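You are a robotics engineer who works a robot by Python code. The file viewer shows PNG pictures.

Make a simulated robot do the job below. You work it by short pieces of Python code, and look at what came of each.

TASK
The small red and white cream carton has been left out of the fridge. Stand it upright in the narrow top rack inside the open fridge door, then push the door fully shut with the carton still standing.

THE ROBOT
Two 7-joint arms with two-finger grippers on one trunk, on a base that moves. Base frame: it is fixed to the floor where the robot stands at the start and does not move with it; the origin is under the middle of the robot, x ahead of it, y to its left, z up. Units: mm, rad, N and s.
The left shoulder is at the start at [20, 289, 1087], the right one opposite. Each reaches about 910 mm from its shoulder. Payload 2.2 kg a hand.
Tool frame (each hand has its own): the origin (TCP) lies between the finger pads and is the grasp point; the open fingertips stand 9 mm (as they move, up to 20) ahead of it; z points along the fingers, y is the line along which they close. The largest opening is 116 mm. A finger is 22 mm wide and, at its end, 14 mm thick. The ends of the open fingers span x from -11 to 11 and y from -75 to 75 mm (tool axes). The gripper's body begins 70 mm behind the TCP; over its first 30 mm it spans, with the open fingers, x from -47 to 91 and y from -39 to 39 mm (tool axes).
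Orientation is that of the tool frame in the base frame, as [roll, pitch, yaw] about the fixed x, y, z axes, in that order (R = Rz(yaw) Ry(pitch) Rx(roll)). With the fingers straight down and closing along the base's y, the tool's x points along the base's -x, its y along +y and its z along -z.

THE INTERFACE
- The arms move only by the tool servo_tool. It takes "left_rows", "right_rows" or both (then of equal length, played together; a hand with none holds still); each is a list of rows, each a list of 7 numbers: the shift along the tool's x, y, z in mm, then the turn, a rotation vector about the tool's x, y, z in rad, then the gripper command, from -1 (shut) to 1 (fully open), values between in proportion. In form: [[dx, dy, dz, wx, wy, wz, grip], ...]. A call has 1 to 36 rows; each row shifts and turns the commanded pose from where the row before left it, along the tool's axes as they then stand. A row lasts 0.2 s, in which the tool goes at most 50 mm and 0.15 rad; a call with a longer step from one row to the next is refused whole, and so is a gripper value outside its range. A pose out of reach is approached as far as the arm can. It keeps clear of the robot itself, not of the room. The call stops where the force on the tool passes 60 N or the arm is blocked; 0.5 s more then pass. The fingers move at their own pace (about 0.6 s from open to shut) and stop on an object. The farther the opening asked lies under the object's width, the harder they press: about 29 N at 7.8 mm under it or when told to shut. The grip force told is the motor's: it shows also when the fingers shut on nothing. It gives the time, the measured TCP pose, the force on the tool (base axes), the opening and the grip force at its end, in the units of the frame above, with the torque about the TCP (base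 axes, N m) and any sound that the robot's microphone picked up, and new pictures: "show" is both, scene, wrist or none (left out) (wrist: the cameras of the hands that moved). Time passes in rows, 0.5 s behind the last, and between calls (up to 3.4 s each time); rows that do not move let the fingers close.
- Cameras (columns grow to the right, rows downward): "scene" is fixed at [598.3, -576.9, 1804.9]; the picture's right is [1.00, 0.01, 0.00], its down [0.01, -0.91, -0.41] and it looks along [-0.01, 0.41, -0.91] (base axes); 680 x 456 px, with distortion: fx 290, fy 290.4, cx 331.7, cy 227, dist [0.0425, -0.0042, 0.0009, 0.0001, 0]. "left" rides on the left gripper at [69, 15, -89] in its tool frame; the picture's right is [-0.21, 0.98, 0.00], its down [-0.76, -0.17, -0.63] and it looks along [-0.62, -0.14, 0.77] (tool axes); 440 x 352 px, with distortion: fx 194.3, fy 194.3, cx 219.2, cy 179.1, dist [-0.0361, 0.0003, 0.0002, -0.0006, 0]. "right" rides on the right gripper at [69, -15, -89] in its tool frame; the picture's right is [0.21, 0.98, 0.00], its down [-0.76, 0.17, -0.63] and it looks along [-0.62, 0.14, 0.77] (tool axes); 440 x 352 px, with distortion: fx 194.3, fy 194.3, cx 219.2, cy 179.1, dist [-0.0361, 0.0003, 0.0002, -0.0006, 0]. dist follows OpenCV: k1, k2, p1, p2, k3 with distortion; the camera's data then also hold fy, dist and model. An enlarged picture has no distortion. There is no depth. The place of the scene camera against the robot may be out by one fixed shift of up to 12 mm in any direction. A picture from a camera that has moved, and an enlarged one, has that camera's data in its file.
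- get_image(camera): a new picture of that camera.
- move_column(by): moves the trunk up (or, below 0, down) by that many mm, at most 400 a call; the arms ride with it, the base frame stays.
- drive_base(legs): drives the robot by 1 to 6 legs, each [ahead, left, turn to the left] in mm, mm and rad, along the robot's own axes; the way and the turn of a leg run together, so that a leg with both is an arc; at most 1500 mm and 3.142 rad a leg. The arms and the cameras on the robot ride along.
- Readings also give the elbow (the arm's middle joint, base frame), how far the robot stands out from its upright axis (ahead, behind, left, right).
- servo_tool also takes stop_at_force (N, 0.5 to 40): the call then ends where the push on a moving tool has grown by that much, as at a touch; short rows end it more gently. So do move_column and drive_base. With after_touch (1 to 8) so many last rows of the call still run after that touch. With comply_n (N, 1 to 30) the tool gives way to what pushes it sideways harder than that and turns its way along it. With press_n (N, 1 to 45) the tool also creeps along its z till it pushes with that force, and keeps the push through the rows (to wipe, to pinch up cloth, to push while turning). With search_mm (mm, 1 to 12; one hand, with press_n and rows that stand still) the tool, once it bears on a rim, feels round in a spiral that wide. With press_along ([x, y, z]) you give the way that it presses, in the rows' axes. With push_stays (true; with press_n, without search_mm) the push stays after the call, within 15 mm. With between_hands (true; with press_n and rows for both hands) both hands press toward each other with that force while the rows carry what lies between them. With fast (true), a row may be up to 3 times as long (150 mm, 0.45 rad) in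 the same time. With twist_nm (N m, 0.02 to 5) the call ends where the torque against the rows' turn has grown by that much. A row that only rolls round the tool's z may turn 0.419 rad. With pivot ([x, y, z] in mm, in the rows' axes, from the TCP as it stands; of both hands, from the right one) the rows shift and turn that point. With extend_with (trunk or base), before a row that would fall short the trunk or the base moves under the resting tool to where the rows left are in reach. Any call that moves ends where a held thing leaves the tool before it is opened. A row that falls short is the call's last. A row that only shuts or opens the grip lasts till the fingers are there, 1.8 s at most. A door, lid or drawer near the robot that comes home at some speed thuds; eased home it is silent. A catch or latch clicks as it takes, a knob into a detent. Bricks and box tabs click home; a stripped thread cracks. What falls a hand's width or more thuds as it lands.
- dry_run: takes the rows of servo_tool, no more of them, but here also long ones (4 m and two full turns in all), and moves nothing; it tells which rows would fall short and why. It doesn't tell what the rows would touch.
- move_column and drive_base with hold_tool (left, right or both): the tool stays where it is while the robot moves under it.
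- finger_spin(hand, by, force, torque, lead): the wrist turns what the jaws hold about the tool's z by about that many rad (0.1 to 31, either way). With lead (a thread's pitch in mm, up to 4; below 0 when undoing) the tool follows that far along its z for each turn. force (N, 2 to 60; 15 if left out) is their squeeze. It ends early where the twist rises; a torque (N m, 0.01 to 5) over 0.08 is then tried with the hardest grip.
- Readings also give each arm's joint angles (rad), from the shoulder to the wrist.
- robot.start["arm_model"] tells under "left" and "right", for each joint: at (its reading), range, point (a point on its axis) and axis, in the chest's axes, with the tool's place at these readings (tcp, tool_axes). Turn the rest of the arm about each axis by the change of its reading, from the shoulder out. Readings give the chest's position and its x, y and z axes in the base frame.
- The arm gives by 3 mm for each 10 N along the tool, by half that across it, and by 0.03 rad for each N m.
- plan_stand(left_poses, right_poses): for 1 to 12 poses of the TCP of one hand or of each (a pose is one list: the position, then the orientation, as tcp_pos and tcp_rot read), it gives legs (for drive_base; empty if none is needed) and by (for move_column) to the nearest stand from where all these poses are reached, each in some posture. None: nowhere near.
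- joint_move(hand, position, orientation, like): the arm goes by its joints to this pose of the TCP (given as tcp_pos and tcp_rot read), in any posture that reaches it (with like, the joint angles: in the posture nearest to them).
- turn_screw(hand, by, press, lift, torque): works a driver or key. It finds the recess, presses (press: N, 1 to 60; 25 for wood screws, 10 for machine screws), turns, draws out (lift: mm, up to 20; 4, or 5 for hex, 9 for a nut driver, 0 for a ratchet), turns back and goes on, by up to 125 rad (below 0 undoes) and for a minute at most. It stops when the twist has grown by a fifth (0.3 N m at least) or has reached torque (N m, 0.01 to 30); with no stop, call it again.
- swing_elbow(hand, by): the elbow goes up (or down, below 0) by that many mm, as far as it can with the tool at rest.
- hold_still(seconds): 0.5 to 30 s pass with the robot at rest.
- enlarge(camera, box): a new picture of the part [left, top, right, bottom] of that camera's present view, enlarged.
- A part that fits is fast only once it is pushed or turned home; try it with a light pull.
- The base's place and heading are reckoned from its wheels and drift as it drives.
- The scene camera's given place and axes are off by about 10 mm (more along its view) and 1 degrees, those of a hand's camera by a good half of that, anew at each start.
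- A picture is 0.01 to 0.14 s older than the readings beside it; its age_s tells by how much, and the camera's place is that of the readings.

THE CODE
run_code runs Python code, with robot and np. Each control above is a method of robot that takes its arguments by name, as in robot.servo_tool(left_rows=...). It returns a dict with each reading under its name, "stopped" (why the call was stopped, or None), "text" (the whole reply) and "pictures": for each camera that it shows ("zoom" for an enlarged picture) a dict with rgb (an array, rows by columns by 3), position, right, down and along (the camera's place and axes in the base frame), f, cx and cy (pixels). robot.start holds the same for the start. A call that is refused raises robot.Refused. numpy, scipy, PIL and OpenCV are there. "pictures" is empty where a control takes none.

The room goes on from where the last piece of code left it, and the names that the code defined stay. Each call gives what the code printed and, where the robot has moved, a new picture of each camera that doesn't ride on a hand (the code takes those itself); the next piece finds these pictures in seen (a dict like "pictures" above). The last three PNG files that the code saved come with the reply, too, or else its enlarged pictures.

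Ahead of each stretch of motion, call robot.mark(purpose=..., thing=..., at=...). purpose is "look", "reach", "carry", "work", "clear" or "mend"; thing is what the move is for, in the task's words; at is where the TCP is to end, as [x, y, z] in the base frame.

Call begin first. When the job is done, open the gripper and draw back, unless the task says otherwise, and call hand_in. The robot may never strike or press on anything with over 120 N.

Request:
begin()

```text
The code runs in /workdir/runs/start0.
clock: 0.0
left_tcp_pos: [470.9, 57.7, 1280.2]
left_tcp_rot: [3.141, -0.003, 3.141]
left_wrist_force: [0.4, -0.2, -0.4]
left_ft_torque: [0.01, 0.0, 0.04]
left_width: 114.4
left_finger_force: 0.1
left_joint angles: [2.751, -0.14, 0.524, 1.007, -0.08, -1.724, 0.524]
left_elbow: [183.9, 222.3, 1409.4]
right_tcp_pos: [357.9, -351.8, 1268.7]
right_tcp_rot: [-3.142, 0.001, -3.141]
right_wrist_force: [0.3, -0.3, -0.3]
right_ft_torque: [-0.01, 0.05, -0.01]
right_width: 114.1
right_finger_force: 0.1
right_joint angles: [2.965, 0.752, 0.787, 1.658, -0.679, -1.862, 0.642]
right_elbow: [89.9, -520.8, 1359.4]
trunk travel left (down, up): [-230.0, 260.0]
robot x, y, heading: [1.6, -0.7, 0.003]
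stands out: [523.0, 312.0, 351.0, 609.0]
chest position: [3.0, -2.2, 1084.5]
chest axes: [[1.0, 0.0, -0.003], [0.0, 1.0, 0.0024], [0.003, -0.0024, 1.0]]
at 0 s; pictures: scene
```

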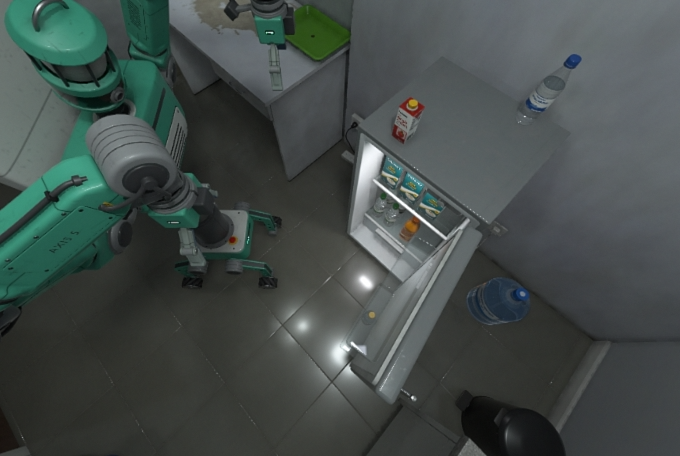

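```python
from PIL import Image
import cv2, json
print(robot.start.keys())
print(robot.start["arm_model"])
def save(p,name,s=1):
    im=Image.fromarray(p['rgb'])
    if s!=1: im=im.resize((int(im.width*s),int(im.height*s)),Image.LANCZOS)
    im.save(name)
S0=robot.get_image(camera='scene')['pictures']['scene']
print({k:v for k,v in S0.items() if k!='rgb'})
z=robot.enlarge(camera='scene',box=[320,190,520,420])['pictures']['zoom']
print({k:v for k,v in z.items() if k!='rgb'}, z['rgb'].shape)
save(z,'a.png')
z2=robot.enlarge(camera='scene',box=[340,70,480,200])['pictures']['zoom']
save(z2,'b.png')
save(S0,'c.png',2)
```

```text
dict_keys(['stopped', 'text', 'clock', 'left_tcp_pos', 'left_tcp_rot', 'left_wrist_force', 'left_ft_torque', 'left_width', 'left_finger_force', 'left_joint angles', 'left_elbow', 'right_tcp_pos', 'right_tcp_rot', 'right_wrist_force', 'right_ft_torque', 'right_width', 'right_finger_force', 'right_joint angles', 'right_elbow', 'trunk travel left (down, up)', 'robot x, y, heading', 'stands out', 'chest position', 'chest axes', 'pictures', 'arm_model'])
{'left': {'at': [2.75029, -0.14032, 0.5243, 1.0074, -0.07976, -1.72404, 0.52325], 'range': [[-1.15192, 2.96706], [-0.40143, 2.56563], [-2.56563, 2.56563], [0.03491, 2.51327], [-2.86234, 2.86234], [-2.00713, 2.00713], [-3.00197, 3.00197]], 'point': [[16.8, 218.3, 0.6], [16.8, 291.2, 0.4], [57.7, 276.2, 100.5], [177.4, 225.5, 321.9], [266.4, 177.1, 369.7], [461.8, 64.4, 406.0], [462.0, 64.2, 351.0]], 'axis': [[0.0, -1.0, 0.0024], [-0.9256, 0.0009, 0.3786], [-0.3749, 0.1377, -0.9168], [0.5092, 0.857, -0.0795], [-0.8552, 0.4934, -0.1587], [-0.4998, -0.8661, 0.0008], [-0.0049, 0.0037, 1.0]], 'slides': [False, False, False, False, False, False, False], 'tcp': [462.8, 63.6, 198.4], 'tool_axes': [[-1.0, 0.0002,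 -0.0049], [0.0002, 1.0, -0.0037], [0.0049, -0.0037, -1.0]]}, 'right': {'at': [2.96566, 0.75241, 0.78732, 1.65771, -0.67858, -1.86296, 0.64158], 'range': [[-1.15192, 2.96706], [-0.40143, 2.56563], [-2.56563, 2.56563], [0.03491, 2.51327], [-2.86234, 2.86234], [-2.00713, 2.00713], [-3.00197, 3.00197]], 'point': [[16.8, -213.0, 1.6], [16.8, -286.0, 1.8], [30.5, -360.4, 80.5], [86.8, -517.9, 275.2], [175.1, -475.8, 329.9], [349.8, -344.4, 396.2], [350.1, -344.6, 341.2]], 'axis': [[0.0, -1.0, 0.0024], [0.9851, -0.0004, -0.1721], [0.1256, -0.6816, 0.7208], [-0.6149, 0.5167, 0.5957], [0.7647, 0.5753, 0.2904], [0.5997, -0.8002, 0.0063], [0.0057, -0.0036, -1.0]], 'slides': [False, False, False, False, False, False, False], 'tcp': [351.0, -345.1, 188.6], 'tool_axes': [[-1.0, -0.0015, -0.0057], [-0.0015, 1.0, -0.0036], [0.0057, -0.0036, -1.0]]}}
{'position': array([ 598.3, -576.9, 1804.9]), 'right': array([0.9999, 0.0129, 0.    ]), 'down': array([ 0.0118, -0.9131, -0.4075]), 'along': array([-0.0053,  0.4075, -0.9132]), 'f': 290.0, 'cx': 331.7, 'cy': 227.0, 'fy': 290.4, 'dist': array([ 0.0425, -0.0042,  0.0009,  0.0001,  0.    ]), 'model': 'radial', 'age_s': 0.086}
{'position': array([ 598.3, -576.9, 1804.9]), 'right': array([0.9999, 0.0129, 0.    ]), 'down': array([ 0.0118, -0.9131, -0.4075]), 'along': array([-0.0053,  0.4075, -0.9132]), 'f': 584.5, 'cx': 165.2, 'cy': 74.3, 'age_s': 0.086} (455, 680, 3)
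at 0 s; pictures: a.png, b.png, c.png
```

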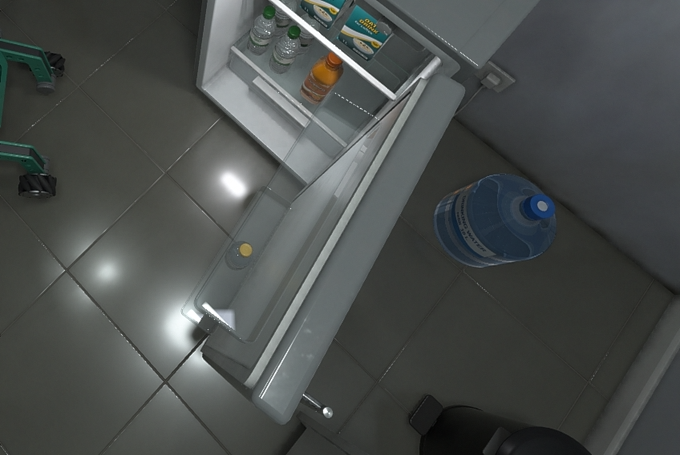

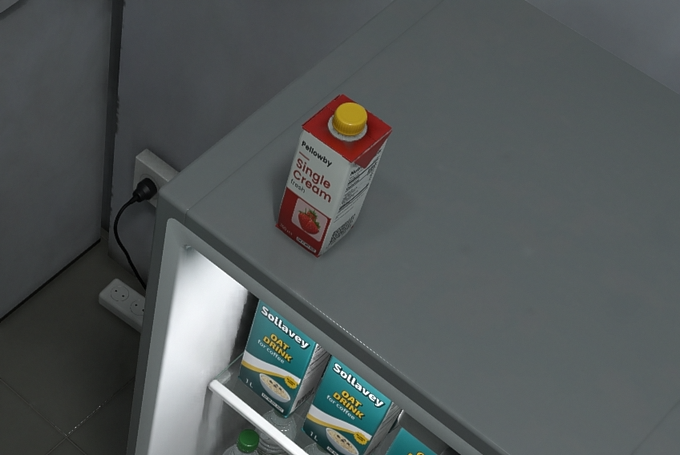

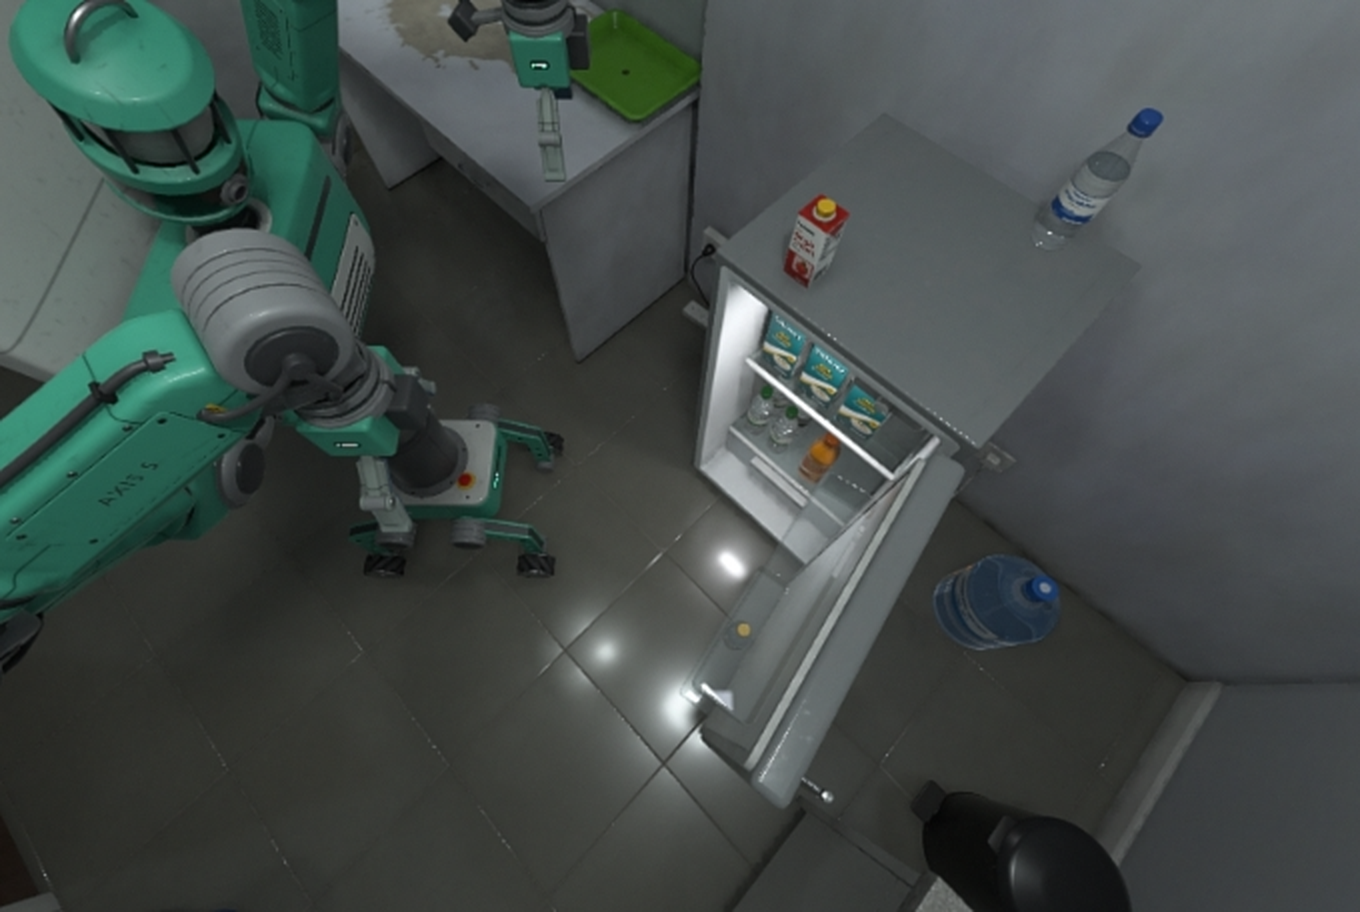

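```python
L0=robot.get_image(camera='left')['pictures']['left']
R0=robot.get_image(camera='right')['pictures']['right']
save(L0,'a.png',2);save(R0,'b.png',2)
for p in (L0,R0): print({k:v for k,v in p.items() if k!='rgb'})
z3=robot.enlarge(camera='scene',box=[335,290,445,400])['pictures']['zoom']
save(z3,'c.png',2)
```

```text
{'position': array([ 401.4,   71.7, 1369.1]), 'right': array([2.147e-01, 9.767e-01, 6.000e-04]), 'down': array([ 0.7572, -0.1668,  0.6315]), 'along': array([ 0.6169, -0.1351, -0.7754]), 'f': 194.3, 'cx': 219.2, 'cy': 179.1, 'fy': 194.3, 'dist': array([-0.0361,  0.0003,  0.0002, -0.0006,  0.    ]), 'model': 'radial', 'age_s': 0.095}
{'position': array([ 289.2, -367.1, 1358.7]), 'right': array([-2.162e-01,  9.764e-01,  9.000e-04]), 'down': array([0.7557, 0.1667, 0.6333]), 'along': array([ 0.6183,  0.1376, -0.7738]), 'f': 194.3, 'cx': 219.2, 'cy': 179.1, 'fy': 194.3, 'dist': array([-0.0361,  0.0003,  0.0002, -0.0006,  0.    ]), 'model': 'radial', 'age_s': 0.116}
at 0 s; pictures: a.png, b.png, c.png
```

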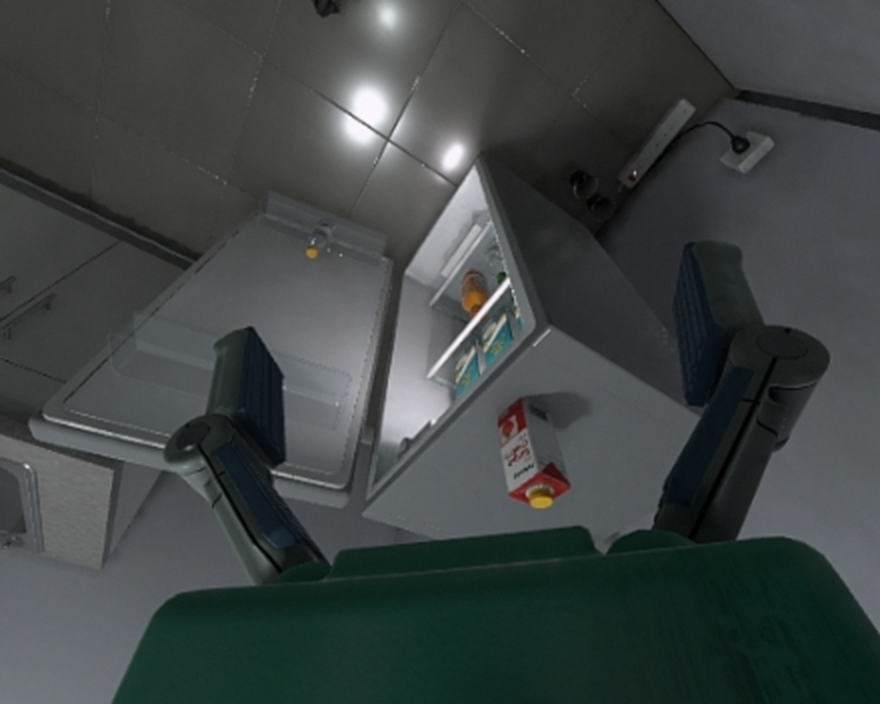

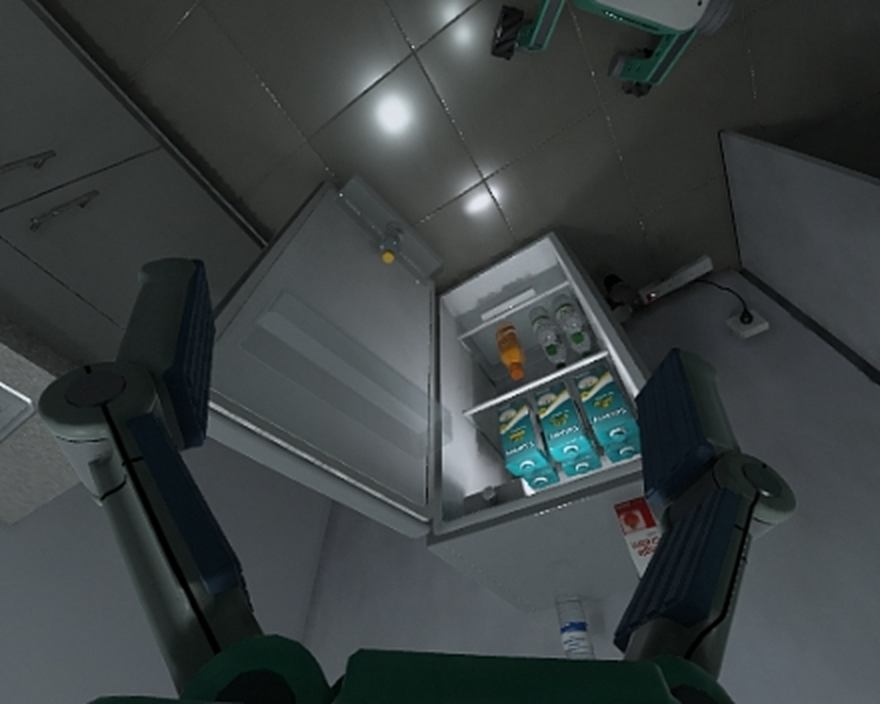

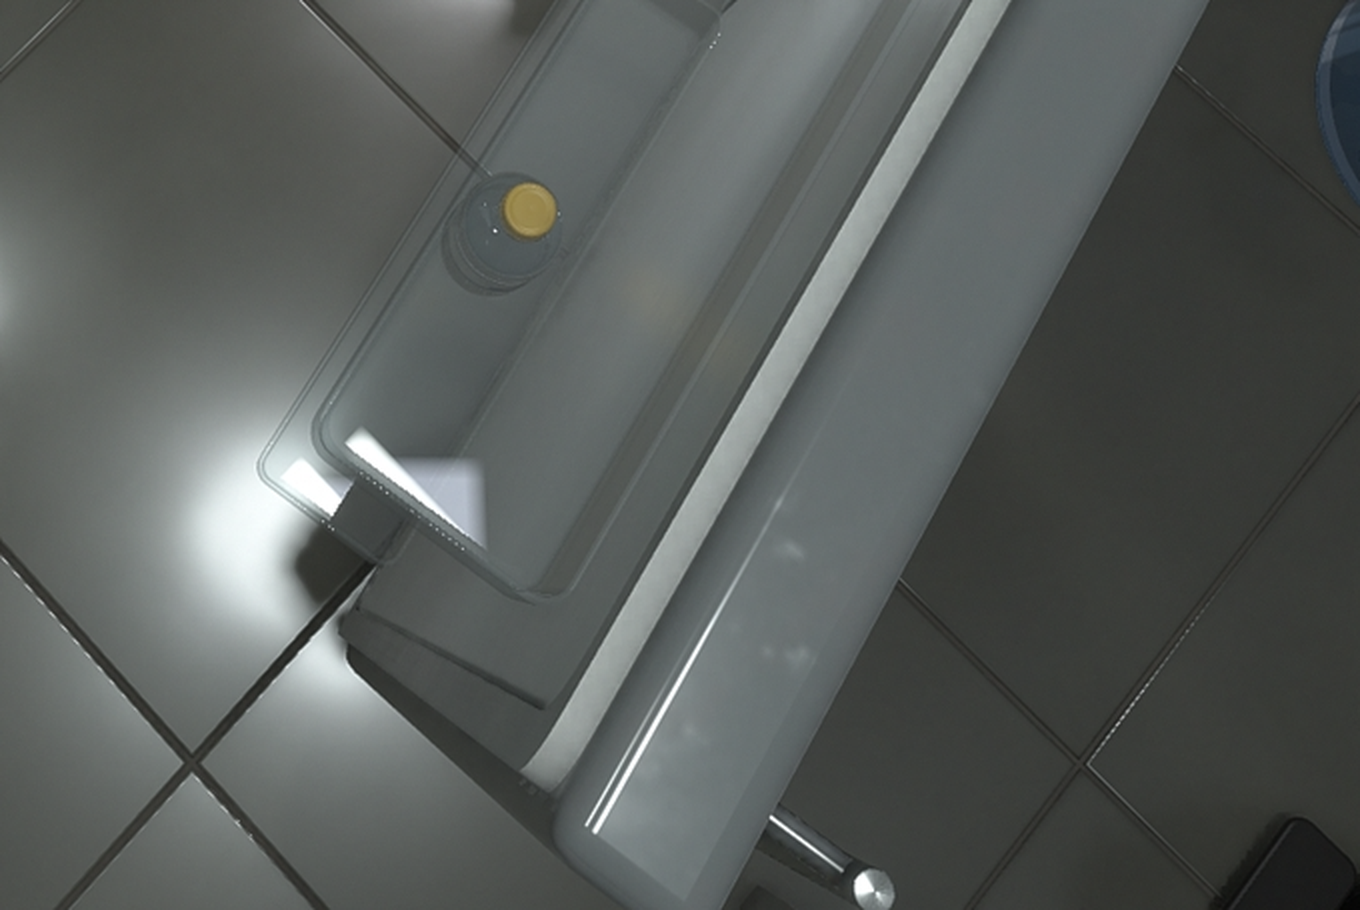

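```python
def ray(p,u,v):
    fy=p.get('fy',p['f'])
    if 'dist' in p and p['dist'] is not None:
        K=np.array([[p['f'],0,p['cx']],[0,fy,p['cy']],[0,0,1]])
        x,y=cv2.undistortPoints(np.array([[[u,v]]],float),K,np.array(p['dist']))[0,0]
    else:
        x,y=(u-p['cx'])/p['f'],(v-p['cy'])/fy
    d=np.array(p['right'])*x+np.array(p['down'])*y+np.array(p['along'])
    return np.array(p['position'],float),d/np.linalg.norm(d)
def proj(p,X):
    X=np.array(X,float)-p['position']
    x,y,z=X@p['right'],X@p['down'],X@p['along']
    x/=z;y/=z
    fy=p.get('fy',p['f'])
    if 'dist' in p:
        k1,k2,p1,p2,k3=p['dist'];r2=x*x+y*y
        s=1+k1*r2+k2*r2*r2+k3*r2**3
        x,y=x*s+2*p1*x*y+p2*(r2+2*x*x), y*s+p1*(r2+2*y*y)+2*p2*x*y
    return np.array([x*p['f']+p['cx'],y*fy+p['cy']])
def tri(obs):
    A=np.zeros((3,3));b=np.zeros(3);rs=[]
    for p,u,v in obs:
        o,d=ray(p,u,v);M=np.eye(3)-np.outer(d,d);A+=M;b+=M@o;rs.append((o,M))
    X=np.linalg.solve(A,b)
    return X.round(1),[round(float(np.linalg.norm(M@(X-o))),1) for o,M in rs]
def onz(p,u,v,z):
    o,d=ray(p,u,v);return o+d*(z-o[2])/d[2]
def zoom(cam,box):
    return robot.enlarge(camera=cam,box=box)['pictures']['zoom']
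def saveg(p,name,s=2,gam=1.0,step=50):
    a=(255*(p['rgb']/255.)**gam).astype(np.uint8)
    a=cv2.resize(a,None,fx=s,fy=s,interpolation=cv2.INTER_CUBIC)
    Image.fromarray(a).save(name)
ZL=zoom('left',[5,80,205,260]); ZR=zoom('right',[90,80,250,280])
print(ZL['rgb'].shape,ZR['rgb'].shape)
saveg(ZL,'a.png',3,0.7);saveg(ZR,'b.png',3,0.7)
ZS=zoom('scene',[335,205,500,410]);saveg(ZS,'c.png',2,0.8)
```

```text
(351, 440, 3) (351, 440, 3)
at 0 s; pictures: a.png, b.png, c.png
```

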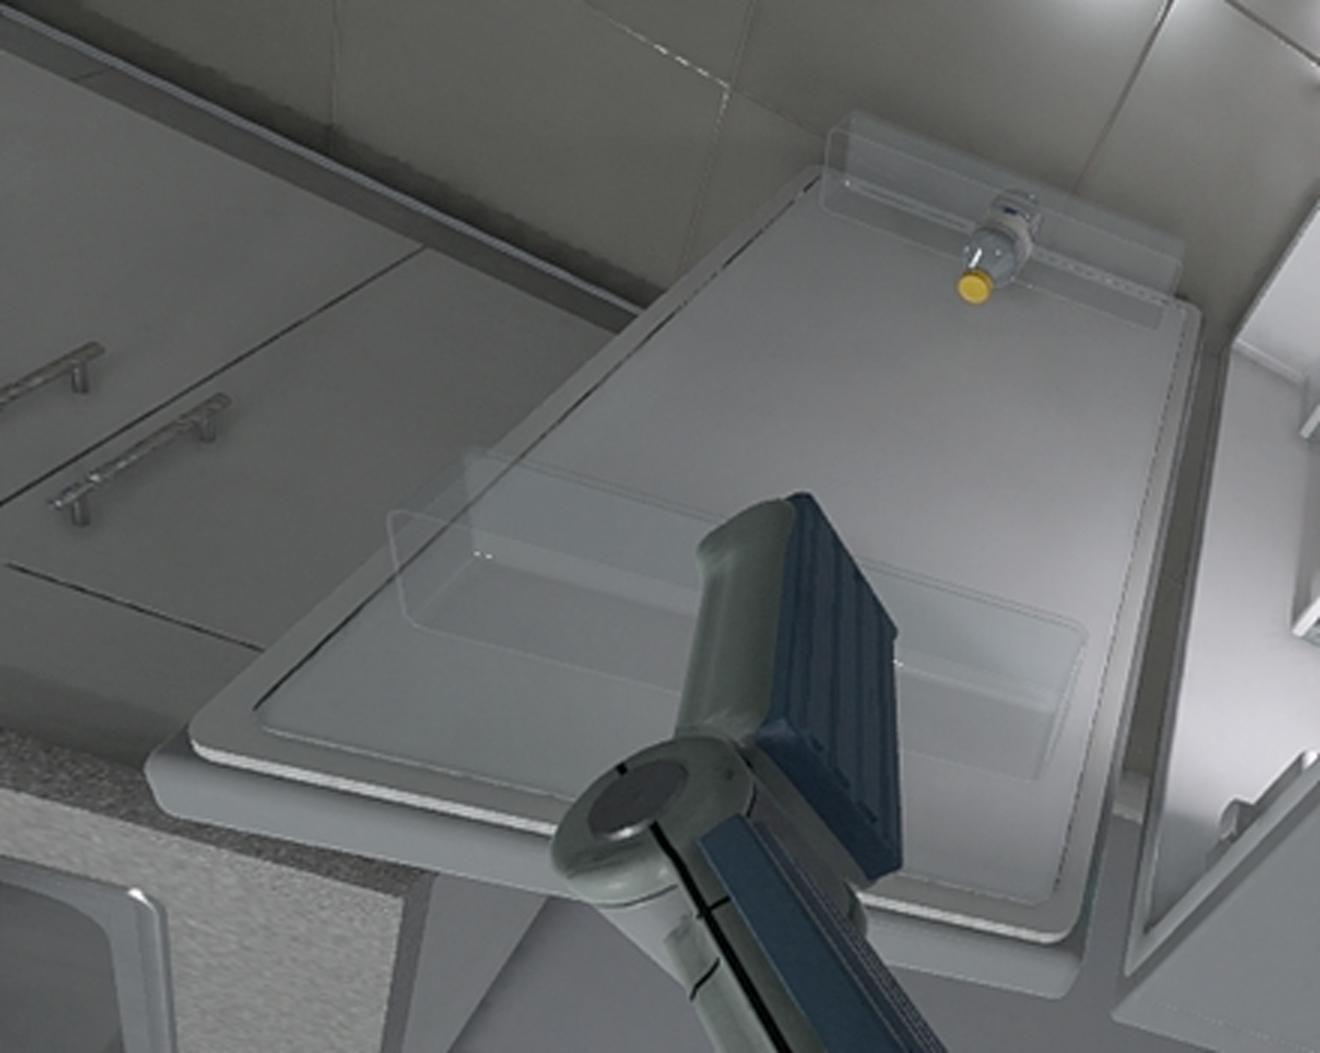

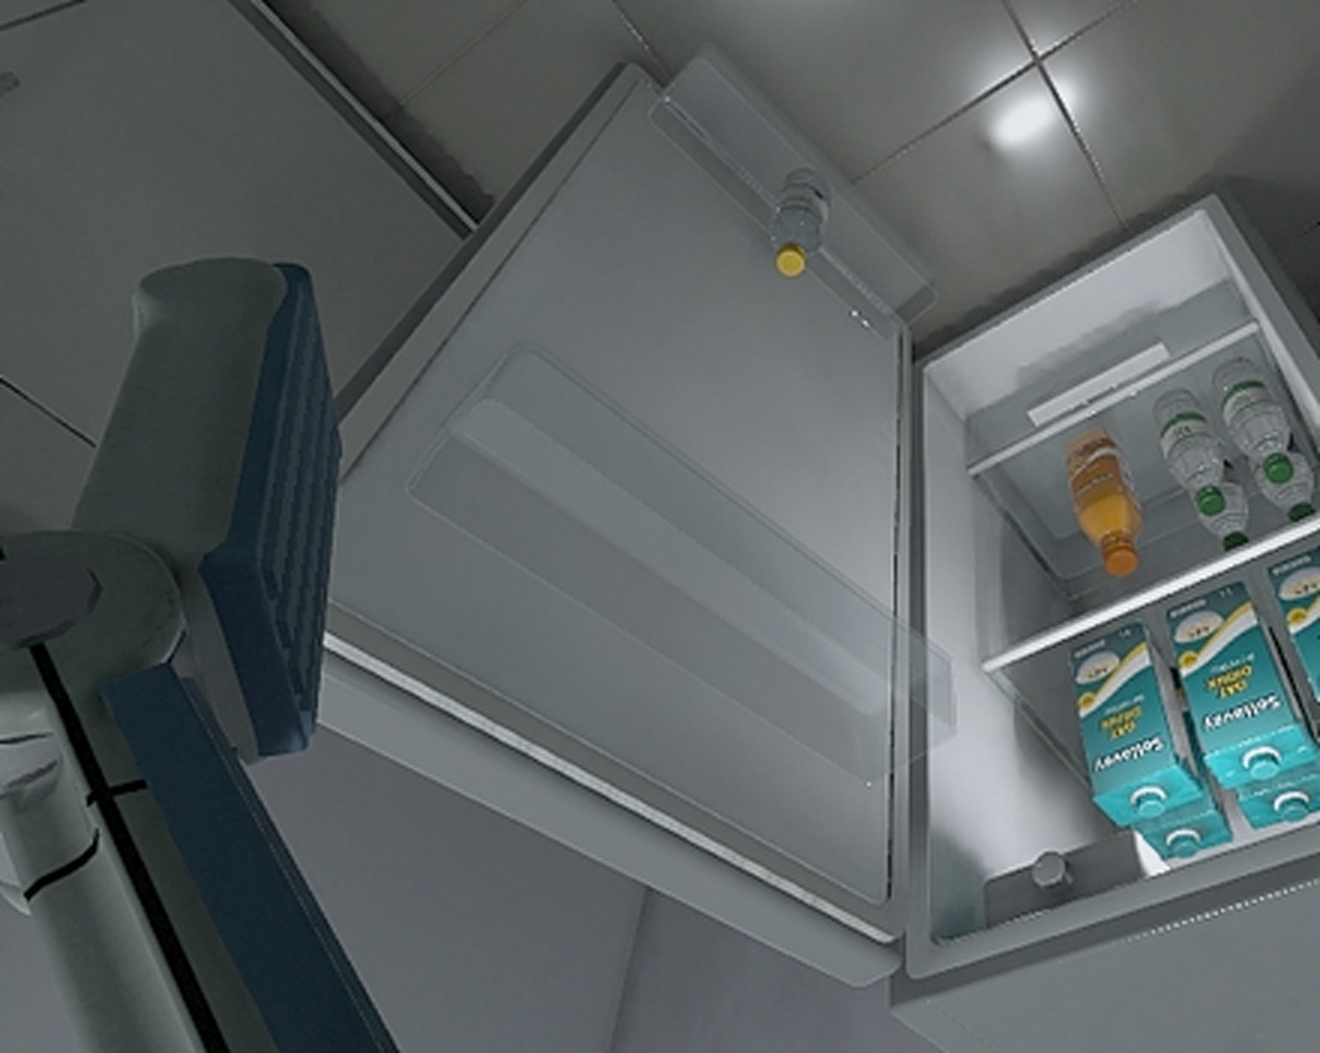

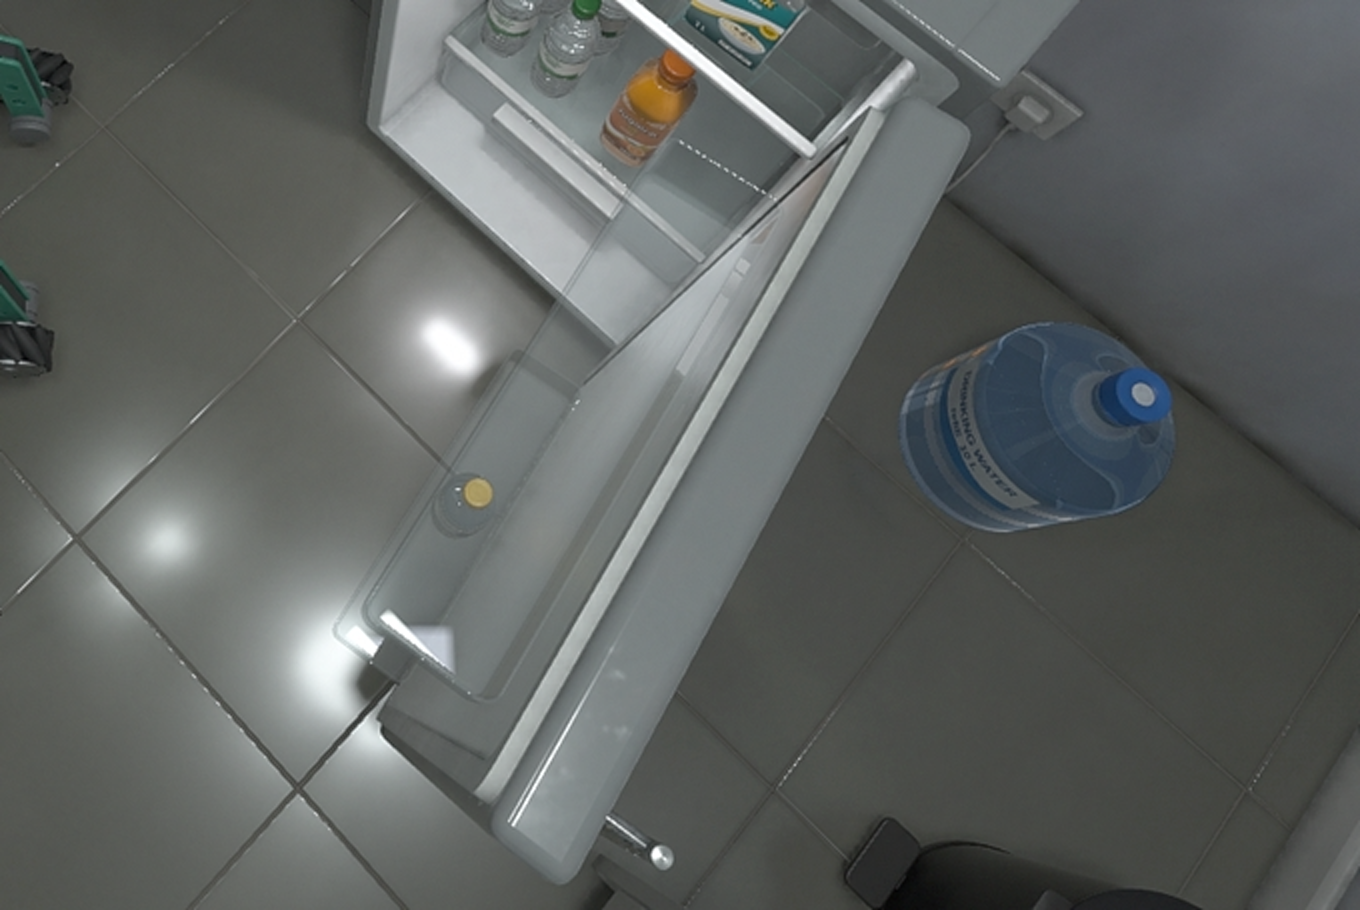

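```python
CL=zoom('left',[230,185,305,260]); CS=zoom('scene',[365,85,450,150]); CR=zoom('right',[285,235,355,300])
saveg(CL,'a.png',3,0.7);saveg(CS,'b.png',2,0.8);saveg(CR,'c.png',3,0.7)
def P(p,u,v,s): return (p,(u+.5)/s-.5,(v+.5)/s-.5)
print(tri([P(ZL,974,287,3),P(ZR,790,262,3),P(ZS,478,492,2)]))
print(tri([P(ZR,1121,561,3),P(ZS,678,65,2)]))
print(tri([P(L0,386,140,2),P(ZR,1037,60,3),P(ZS,297,318,2)]))
print(tri([P(ZL,1113,1017,3),P(ZR,890,1007,3),P(ZS,1000,85,2)]))
```

```text
(array([ 789.1, -391.6,  307. ]), [8.7, 13.7, 12.3])
(array([1019.2,   56.3,  460.9]), [13.6, 13.6])
(array([ 587.3, -134.7,   45.7]), [5.2, 17.6, 15.4])
(array([1057.5, -215. ,  997.5]), [13.5, 5.9, 15.8])
at 0 s; pictures: a.png, b.png, c.png
```

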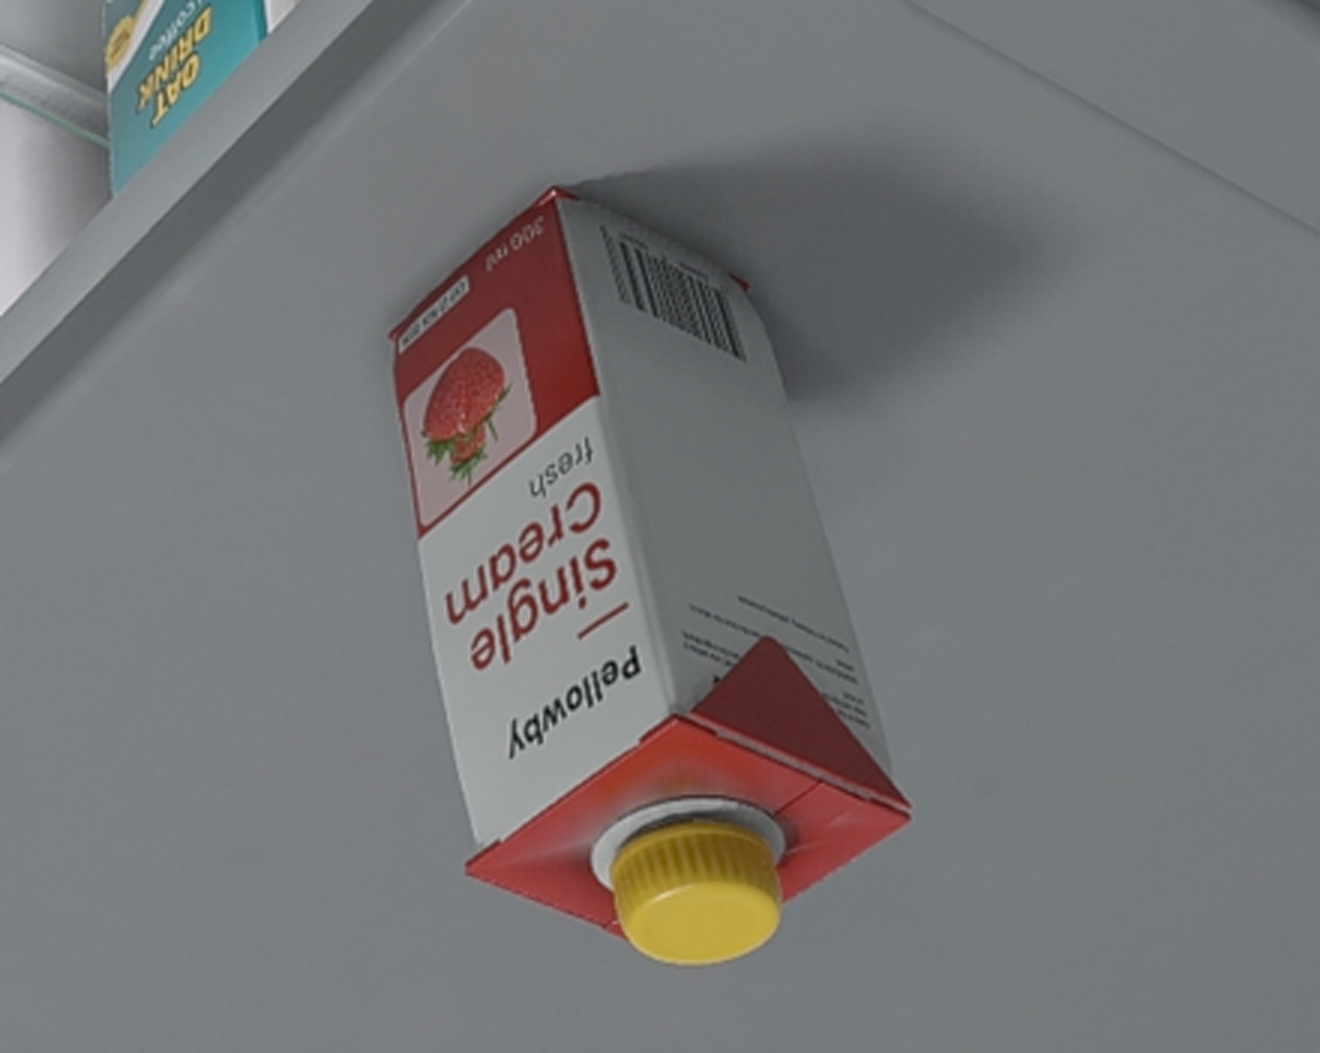

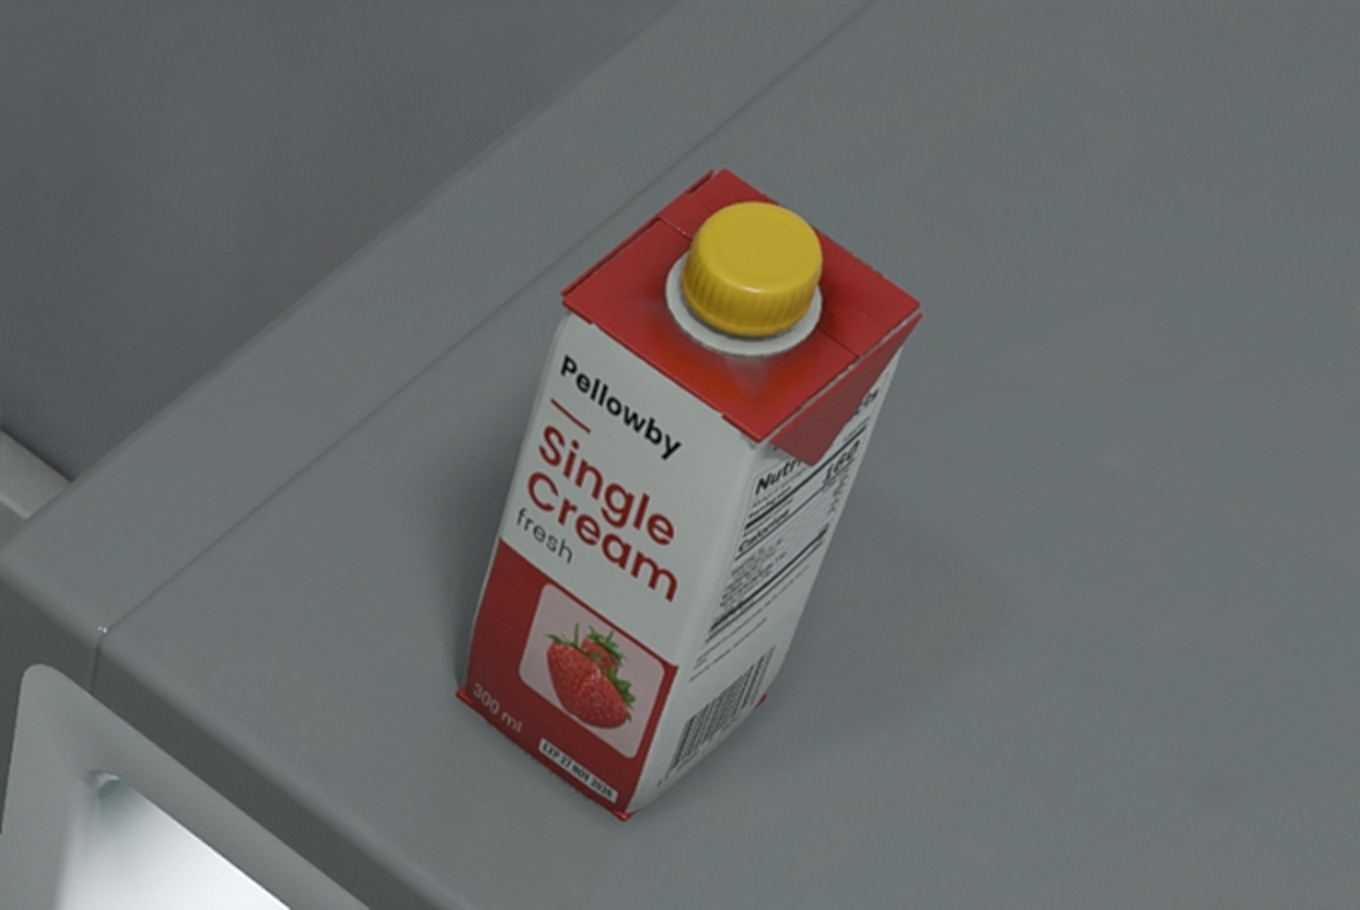

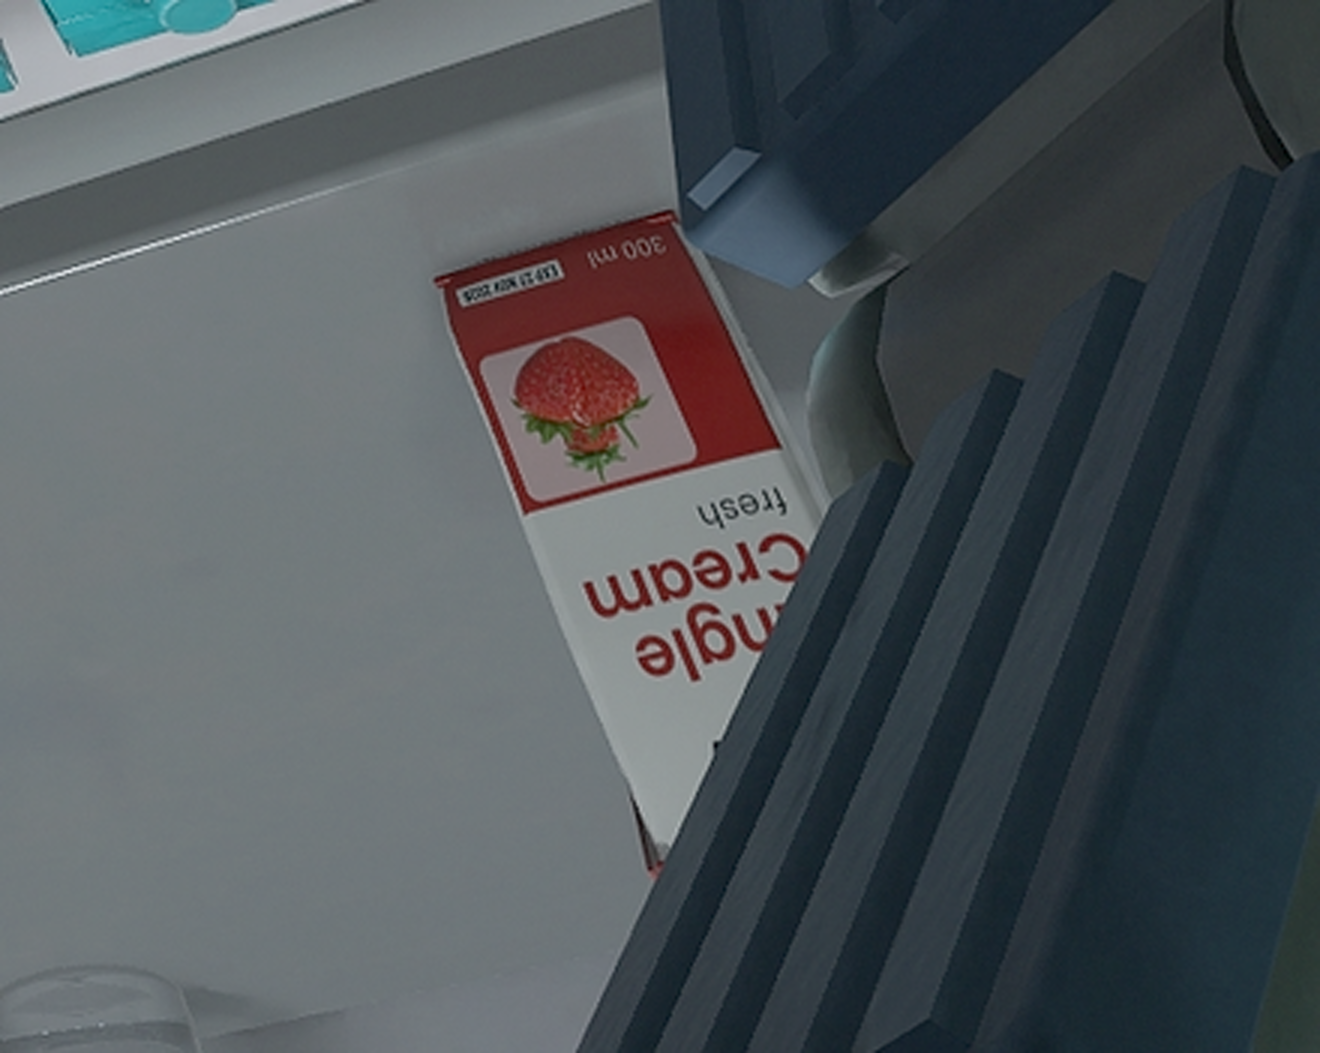

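```python
FL=zoom('left',[140,30,320,200]); FR=zoom('right',[170,10,390,190]); FS=zoom('scene',[240,105,440,345])
saveg(FL,'a.png',3,0.7);saveg(FR,'b.png',3,0.7);saveg(FS,'c.png',2,0.7)
```

```text
at 0 s; pictures: a.png, b.png, c.png
```

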